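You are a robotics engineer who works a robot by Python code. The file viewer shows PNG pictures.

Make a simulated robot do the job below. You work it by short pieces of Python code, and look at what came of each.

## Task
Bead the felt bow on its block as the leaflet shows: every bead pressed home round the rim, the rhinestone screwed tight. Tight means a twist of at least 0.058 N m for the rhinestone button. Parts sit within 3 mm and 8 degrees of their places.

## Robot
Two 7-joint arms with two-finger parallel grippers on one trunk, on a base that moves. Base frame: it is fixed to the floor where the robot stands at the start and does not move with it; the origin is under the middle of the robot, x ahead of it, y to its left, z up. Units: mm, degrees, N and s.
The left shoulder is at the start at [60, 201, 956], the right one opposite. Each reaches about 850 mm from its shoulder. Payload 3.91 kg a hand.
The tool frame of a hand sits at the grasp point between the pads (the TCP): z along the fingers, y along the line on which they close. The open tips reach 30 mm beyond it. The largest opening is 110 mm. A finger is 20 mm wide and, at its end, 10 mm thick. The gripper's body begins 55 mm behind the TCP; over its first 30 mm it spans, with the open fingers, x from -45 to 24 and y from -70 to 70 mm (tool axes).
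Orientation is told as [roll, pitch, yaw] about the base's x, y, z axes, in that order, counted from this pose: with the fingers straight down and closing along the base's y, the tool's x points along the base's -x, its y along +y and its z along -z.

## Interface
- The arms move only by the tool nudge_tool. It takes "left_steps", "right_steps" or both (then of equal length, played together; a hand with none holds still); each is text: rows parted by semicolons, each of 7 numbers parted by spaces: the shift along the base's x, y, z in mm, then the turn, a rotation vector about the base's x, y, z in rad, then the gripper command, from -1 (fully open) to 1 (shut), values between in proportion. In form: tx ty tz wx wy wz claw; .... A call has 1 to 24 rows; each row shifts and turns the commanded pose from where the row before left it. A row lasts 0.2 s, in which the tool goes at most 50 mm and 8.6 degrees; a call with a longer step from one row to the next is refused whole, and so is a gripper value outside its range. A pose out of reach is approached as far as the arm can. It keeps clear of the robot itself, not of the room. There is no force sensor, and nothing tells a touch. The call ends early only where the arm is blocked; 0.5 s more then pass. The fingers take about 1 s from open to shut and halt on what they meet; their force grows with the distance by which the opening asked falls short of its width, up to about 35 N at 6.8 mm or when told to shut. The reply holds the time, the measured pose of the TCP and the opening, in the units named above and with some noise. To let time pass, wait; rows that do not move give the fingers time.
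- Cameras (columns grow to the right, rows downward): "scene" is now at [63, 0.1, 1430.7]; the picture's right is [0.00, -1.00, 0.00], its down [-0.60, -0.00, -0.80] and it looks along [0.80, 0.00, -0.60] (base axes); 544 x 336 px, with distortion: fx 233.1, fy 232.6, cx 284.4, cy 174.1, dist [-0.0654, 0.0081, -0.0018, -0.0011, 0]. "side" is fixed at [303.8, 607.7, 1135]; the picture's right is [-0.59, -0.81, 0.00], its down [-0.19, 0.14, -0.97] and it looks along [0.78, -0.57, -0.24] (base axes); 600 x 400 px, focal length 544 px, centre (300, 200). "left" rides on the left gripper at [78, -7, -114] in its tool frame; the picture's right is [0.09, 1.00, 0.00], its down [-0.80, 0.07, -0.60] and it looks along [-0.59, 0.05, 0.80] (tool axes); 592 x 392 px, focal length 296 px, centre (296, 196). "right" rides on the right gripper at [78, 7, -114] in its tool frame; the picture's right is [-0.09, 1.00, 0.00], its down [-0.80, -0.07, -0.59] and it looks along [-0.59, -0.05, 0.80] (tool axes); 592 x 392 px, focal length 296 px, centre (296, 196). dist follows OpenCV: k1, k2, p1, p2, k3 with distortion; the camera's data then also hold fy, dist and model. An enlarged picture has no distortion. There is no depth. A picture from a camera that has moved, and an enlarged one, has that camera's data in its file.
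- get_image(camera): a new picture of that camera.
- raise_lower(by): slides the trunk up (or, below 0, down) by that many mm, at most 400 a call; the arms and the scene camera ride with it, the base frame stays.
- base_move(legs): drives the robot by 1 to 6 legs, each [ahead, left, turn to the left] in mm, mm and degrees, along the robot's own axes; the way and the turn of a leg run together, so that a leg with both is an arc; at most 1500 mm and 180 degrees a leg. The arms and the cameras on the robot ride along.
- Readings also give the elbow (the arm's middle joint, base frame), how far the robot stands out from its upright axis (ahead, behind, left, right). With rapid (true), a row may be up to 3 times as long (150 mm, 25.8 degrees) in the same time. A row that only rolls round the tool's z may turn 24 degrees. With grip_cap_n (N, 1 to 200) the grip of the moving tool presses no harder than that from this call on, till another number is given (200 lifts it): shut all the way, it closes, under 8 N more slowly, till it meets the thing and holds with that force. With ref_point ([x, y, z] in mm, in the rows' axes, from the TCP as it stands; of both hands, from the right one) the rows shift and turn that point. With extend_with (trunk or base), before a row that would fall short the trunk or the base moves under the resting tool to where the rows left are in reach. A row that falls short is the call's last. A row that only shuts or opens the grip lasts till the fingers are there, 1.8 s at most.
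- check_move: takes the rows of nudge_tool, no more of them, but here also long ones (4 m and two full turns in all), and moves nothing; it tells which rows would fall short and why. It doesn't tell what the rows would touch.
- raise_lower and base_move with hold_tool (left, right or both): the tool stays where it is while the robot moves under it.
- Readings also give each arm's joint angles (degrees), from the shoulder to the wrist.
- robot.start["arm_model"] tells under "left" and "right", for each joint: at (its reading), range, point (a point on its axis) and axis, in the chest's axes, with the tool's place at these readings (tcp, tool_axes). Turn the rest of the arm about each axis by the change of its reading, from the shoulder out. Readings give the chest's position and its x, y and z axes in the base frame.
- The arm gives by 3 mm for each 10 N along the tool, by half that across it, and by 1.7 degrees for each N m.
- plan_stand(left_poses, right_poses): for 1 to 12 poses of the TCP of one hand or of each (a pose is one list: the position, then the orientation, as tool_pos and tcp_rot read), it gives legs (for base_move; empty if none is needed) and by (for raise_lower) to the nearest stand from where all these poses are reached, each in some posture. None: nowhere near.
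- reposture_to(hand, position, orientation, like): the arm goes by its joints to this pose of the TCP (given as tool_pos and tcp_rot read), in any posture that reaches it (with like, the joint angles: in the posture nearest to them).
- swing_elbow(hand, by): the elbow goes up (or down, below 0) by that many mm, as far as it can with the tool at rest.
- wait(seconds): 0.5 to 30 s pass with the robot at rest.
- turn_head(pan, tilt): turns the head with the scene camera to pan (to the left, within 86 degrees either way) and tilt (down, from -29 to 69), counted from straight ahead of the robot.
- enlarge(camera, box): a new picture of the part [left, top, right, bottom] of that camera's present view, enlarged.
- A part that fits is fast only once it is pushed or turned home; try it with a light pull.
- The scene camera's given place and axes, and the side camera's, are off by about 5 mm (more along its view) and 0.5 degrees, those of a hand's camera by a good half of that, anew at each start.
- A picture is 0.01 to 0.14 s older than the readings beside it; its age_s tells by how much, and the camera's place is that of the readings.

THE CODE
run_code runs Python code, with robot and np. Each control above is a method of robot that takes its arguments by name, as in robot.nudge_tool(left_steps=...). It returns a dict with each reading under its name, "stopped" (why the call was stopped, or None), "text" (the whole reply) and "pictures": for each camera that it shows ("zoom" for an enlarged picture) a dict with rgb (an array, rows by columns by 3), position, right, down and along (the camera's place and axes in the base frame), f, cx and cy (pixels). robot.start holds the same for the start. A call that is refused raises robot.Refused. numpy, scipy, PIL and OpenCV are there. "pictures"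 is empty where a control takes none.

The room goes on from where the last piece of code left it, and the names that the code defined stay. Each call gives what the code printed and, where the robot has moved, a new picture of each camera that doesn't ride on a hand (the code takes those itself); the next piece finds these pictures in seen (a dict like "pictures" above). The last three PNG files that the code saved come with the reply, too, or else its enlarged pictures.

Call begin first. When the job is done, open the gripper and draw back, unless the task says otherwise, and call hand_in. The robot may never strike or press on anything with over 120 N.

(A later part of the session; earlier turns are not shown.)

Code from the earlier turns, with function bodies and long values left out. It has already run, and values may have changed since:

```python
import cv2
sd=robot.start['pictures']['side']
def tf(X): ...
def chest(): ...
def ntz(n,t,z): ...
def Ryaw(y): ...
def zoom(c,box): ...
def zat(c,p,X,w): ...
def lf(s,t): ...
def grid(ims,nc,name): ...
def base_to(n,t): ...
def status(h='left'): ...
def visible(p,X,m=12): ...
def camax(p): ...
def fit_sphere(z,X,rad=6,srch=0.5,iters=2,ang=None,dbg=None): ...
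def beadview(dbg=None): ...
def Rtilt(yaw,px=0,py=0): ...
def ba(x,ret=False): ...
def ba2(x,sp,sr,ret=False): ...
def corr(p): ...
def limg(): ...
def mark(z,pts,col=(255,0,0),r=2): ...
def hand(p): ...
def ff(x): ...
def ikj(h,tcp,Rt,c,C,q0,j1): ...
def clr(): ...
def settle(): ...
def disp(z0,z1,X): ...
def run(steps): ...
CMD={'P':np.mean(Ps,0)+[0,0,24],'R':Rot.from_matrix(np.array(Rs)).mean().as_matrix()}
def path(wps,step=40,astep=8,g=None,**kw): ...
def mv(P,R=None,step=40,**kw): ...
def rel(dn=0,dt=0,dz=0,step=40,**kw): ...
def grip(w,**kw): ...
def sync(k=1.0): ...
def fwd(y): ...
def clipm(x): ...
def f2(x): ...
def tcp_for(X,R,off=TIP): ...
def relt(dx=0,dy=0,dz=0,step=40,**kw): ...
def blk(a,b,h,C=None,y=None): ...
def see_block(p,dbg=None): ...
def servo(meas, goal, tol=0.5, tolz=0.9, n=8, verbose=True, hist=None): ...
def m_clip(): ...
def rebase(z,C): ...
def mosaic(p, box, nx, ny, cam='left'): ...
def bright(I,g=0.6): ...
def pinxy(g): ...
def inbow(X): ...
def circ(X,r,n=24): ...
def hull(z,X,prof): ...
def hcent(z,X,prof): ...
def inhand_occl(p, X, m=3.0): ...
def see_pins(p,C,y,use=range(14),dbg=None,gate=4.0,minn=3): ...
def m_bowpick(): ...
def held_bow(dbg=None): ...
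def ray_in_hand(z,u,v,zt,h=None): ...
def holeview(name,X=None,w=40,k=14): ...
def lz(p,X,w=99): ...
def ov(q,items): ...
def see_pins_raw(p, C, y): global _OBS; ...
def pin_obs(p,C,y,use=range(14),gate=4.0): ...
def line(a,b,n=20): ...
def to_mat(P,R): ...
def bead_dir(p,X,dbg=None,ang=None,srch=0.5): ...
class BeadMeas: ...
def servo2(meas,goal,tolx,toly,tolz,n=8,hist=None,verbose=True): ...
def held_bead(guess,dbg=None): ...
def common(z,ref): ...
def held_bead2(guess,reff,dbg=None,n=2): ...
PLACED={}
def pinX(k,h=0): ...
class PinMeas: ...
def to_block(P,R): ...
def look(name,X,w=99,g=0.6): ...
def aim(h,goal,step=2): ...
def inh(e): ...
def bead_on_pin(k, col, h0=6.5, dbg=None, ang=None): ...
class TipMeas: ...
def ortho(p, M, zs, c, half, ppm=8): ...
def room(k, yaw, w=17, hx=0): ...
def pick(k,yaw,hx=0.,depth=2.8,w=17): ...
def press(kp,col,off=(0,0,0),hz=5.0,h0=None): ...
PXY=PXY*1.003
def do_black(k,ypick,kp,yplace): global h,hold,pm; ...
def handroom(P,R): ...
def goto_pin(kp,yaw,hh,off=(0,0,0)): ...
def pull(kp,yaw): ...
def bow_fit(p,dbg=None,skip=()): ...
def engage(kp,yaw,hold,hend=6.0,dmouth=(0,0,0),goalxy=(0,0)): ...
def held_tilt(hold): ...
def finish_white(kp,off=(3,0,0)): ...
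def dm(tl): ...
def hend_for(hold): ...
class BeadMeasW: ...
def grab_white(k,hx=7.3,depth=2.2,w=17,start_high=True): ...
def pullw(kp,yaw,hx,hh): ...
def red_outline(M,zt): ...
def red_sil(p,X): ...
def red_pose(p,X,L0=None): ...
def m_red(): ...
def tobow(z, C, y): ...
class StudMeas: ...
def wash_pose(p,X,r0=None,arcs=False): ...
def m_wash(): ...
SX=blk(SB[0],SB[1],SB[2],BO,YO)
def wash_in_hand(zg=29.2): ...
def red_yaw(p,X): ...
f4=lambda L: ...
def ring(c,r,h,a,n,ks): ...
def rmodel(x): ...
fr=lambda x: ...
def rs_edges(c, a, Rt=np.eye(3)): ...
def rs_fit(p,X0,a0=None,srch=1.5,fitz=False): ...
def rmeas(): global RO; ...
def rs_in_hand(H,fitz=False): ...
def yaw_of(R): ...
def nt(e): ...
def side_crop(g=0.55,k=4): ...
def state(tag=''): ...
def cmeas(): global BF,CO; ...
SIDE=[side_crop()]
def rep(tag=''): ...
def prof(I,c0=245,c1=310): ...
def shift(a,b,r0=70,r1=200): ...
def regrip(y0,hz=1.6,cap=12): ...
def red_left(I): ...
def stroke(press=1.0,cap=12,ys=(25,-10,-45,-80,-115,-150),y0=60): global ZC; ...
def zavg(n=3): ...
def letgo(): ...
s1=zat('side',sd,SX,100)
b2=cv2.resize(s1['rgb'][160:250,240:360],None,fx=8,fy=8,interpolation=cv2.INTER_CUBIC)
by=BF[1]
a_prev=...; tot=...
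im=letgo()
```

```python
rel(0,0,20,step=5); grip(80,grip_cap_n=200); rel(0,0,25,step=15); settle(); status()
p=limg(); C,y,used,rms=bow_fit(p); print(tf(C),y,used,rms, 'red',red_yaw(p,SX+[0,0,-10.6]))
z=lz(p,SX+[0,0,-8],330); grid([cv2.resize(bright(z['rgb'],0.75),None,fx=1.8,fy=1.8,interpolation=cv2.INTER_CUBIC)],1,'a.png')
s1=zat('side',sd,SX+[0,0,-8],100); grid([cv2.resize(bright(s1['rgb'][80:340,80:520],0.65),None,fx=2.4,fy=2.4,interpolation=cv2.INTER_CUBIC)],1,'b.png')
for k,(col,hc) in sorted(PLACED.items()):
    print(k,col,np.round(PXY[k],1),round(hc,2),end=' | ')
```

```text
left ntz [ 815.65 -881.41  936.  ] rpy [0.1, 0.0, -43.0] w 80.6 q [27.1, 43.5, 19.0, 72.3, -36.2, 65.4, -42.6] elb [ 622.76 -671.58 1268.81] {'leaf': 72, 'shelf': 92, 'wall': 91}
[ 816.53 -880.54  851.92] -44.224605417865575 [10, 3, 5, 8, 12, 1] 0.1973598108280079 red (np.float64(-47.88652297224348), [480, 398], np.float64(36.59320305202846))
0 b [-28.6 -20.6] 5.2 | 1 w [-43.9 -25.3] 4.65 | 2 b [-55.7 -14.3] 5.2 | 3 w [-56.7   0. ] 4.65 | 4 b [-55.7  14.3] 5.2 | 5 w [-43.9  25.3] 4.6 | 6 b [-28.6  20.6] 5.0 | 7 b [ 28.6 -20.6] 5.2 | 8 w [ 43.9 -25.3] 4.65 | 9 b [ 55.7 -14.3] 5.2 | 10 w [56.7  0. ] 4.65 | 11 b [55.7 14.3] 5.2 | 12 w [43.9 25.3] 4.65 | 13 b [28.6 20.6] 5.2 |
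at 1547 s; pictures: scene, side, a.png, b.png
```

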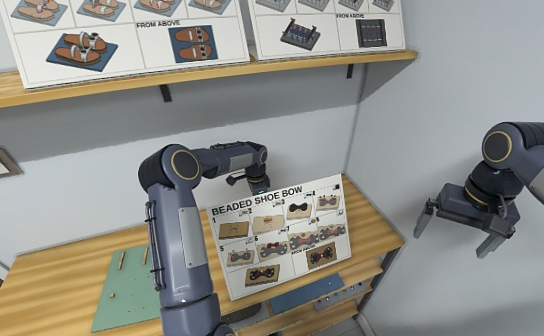

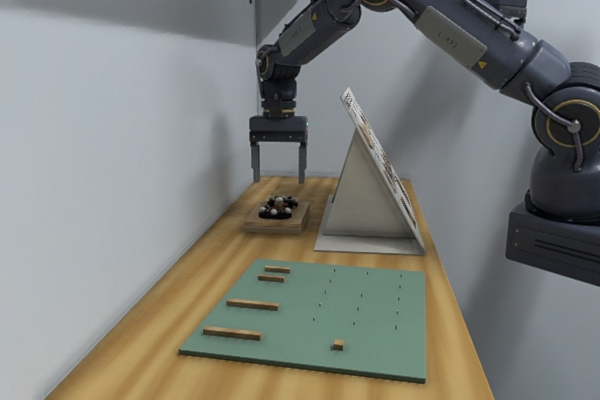

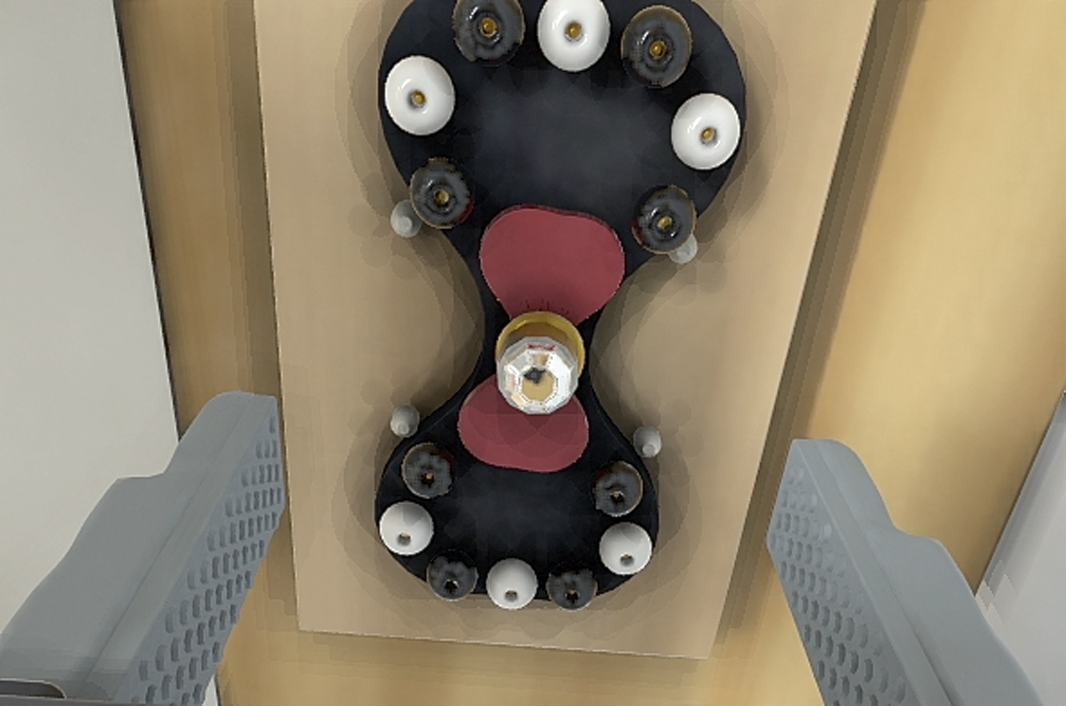

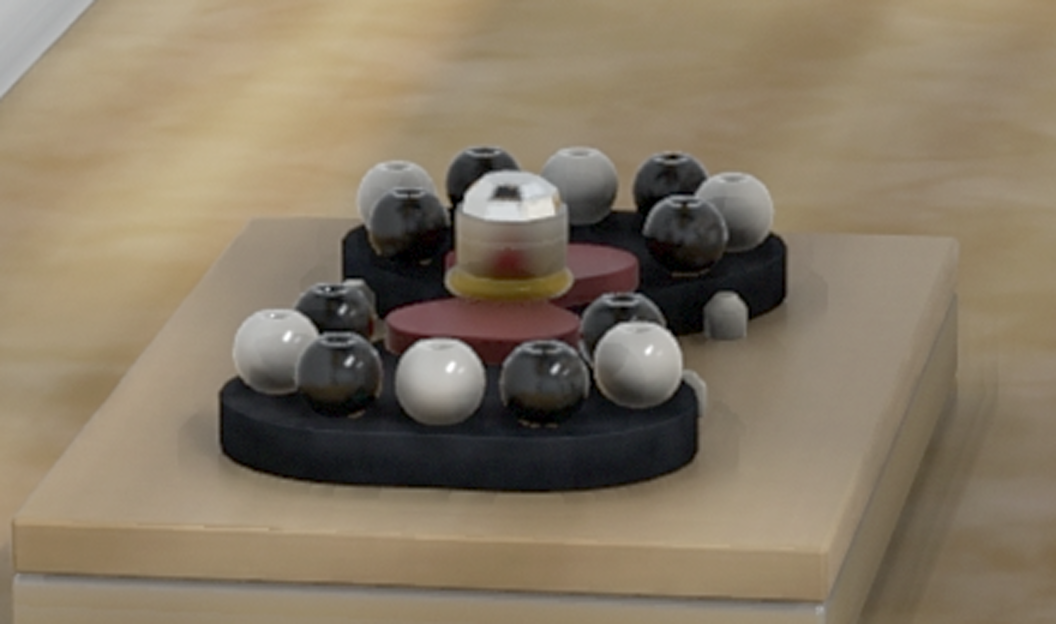

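```python
grip(110); sync()
path([(np.r_[CMD['P'][:2],950],),(ntz(815,-700,955),Ryaw(-20)),(ntz(780,-590,965),),(ntz(680,-500,990),Ryaw(10))]); settle(); status(); status('right')
s1=zat('side',sd,SX+[0,0,-8],100); grid([cv2.resize(bright(s1['rgb'][80:340,80:520],0.65),None,fx=2.4,fy=2.4,interpolation=cv2.INTER_CUBIC)],1,'b.png')
```

```text
left ntz [ 682.81 -500.55  987.3 ] rpy [0.0, 0.0, 9.7] w 110.1 q [71.4, 3.0, 5.4, 107.3, -10.4, 51.6, -52.4] elb [ 444.91 -561.43 1385.45] {'leaf': 176, 'shelf': 121, 'wall': 223}
right ntz [  339.44 -1153.38  1187.4 ] rpy [0.0, 0.2, 1.3] w 109.9 q [-14.5, 13.8, 10.9, 85.1, -20.5, 90.4, 26.7] elb [   44.27 -1050.25  1389.9 ] {'leaf': 416, 'shelf': 352, 'wall': 566}
at 1551 s; pictures: scene, side, b.png
```

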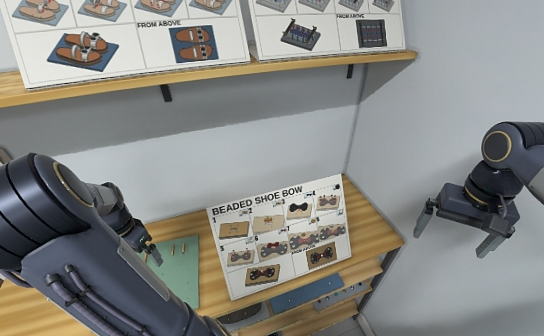

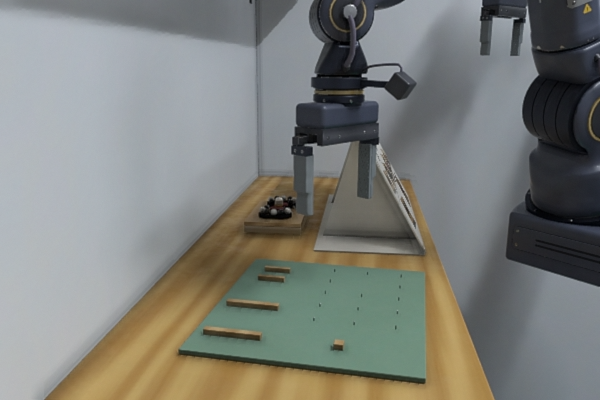

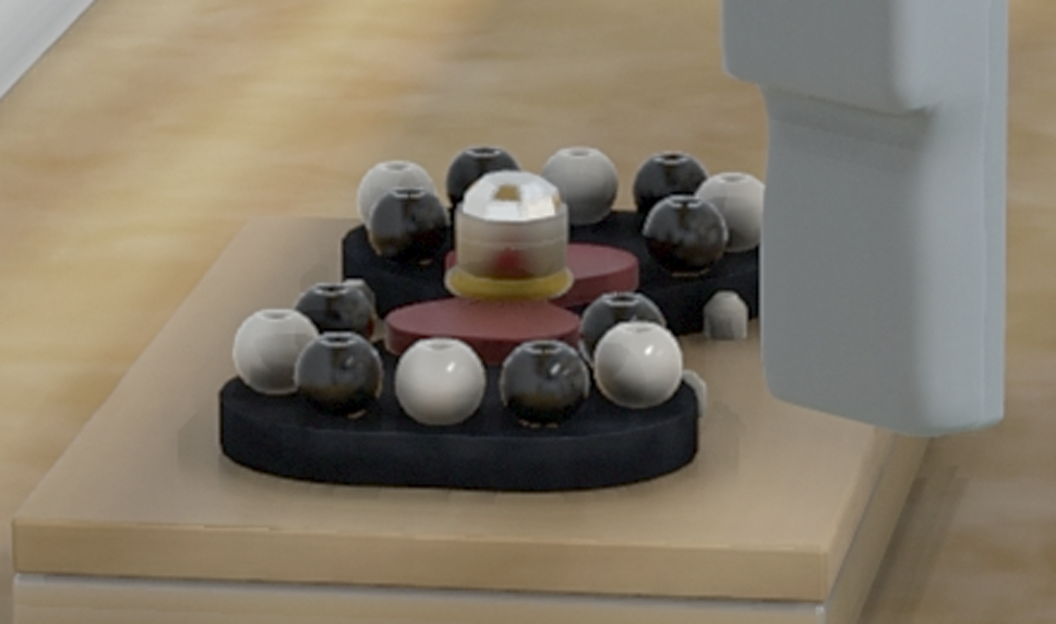

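Request:
hand_in()

```text
Handed in.
```

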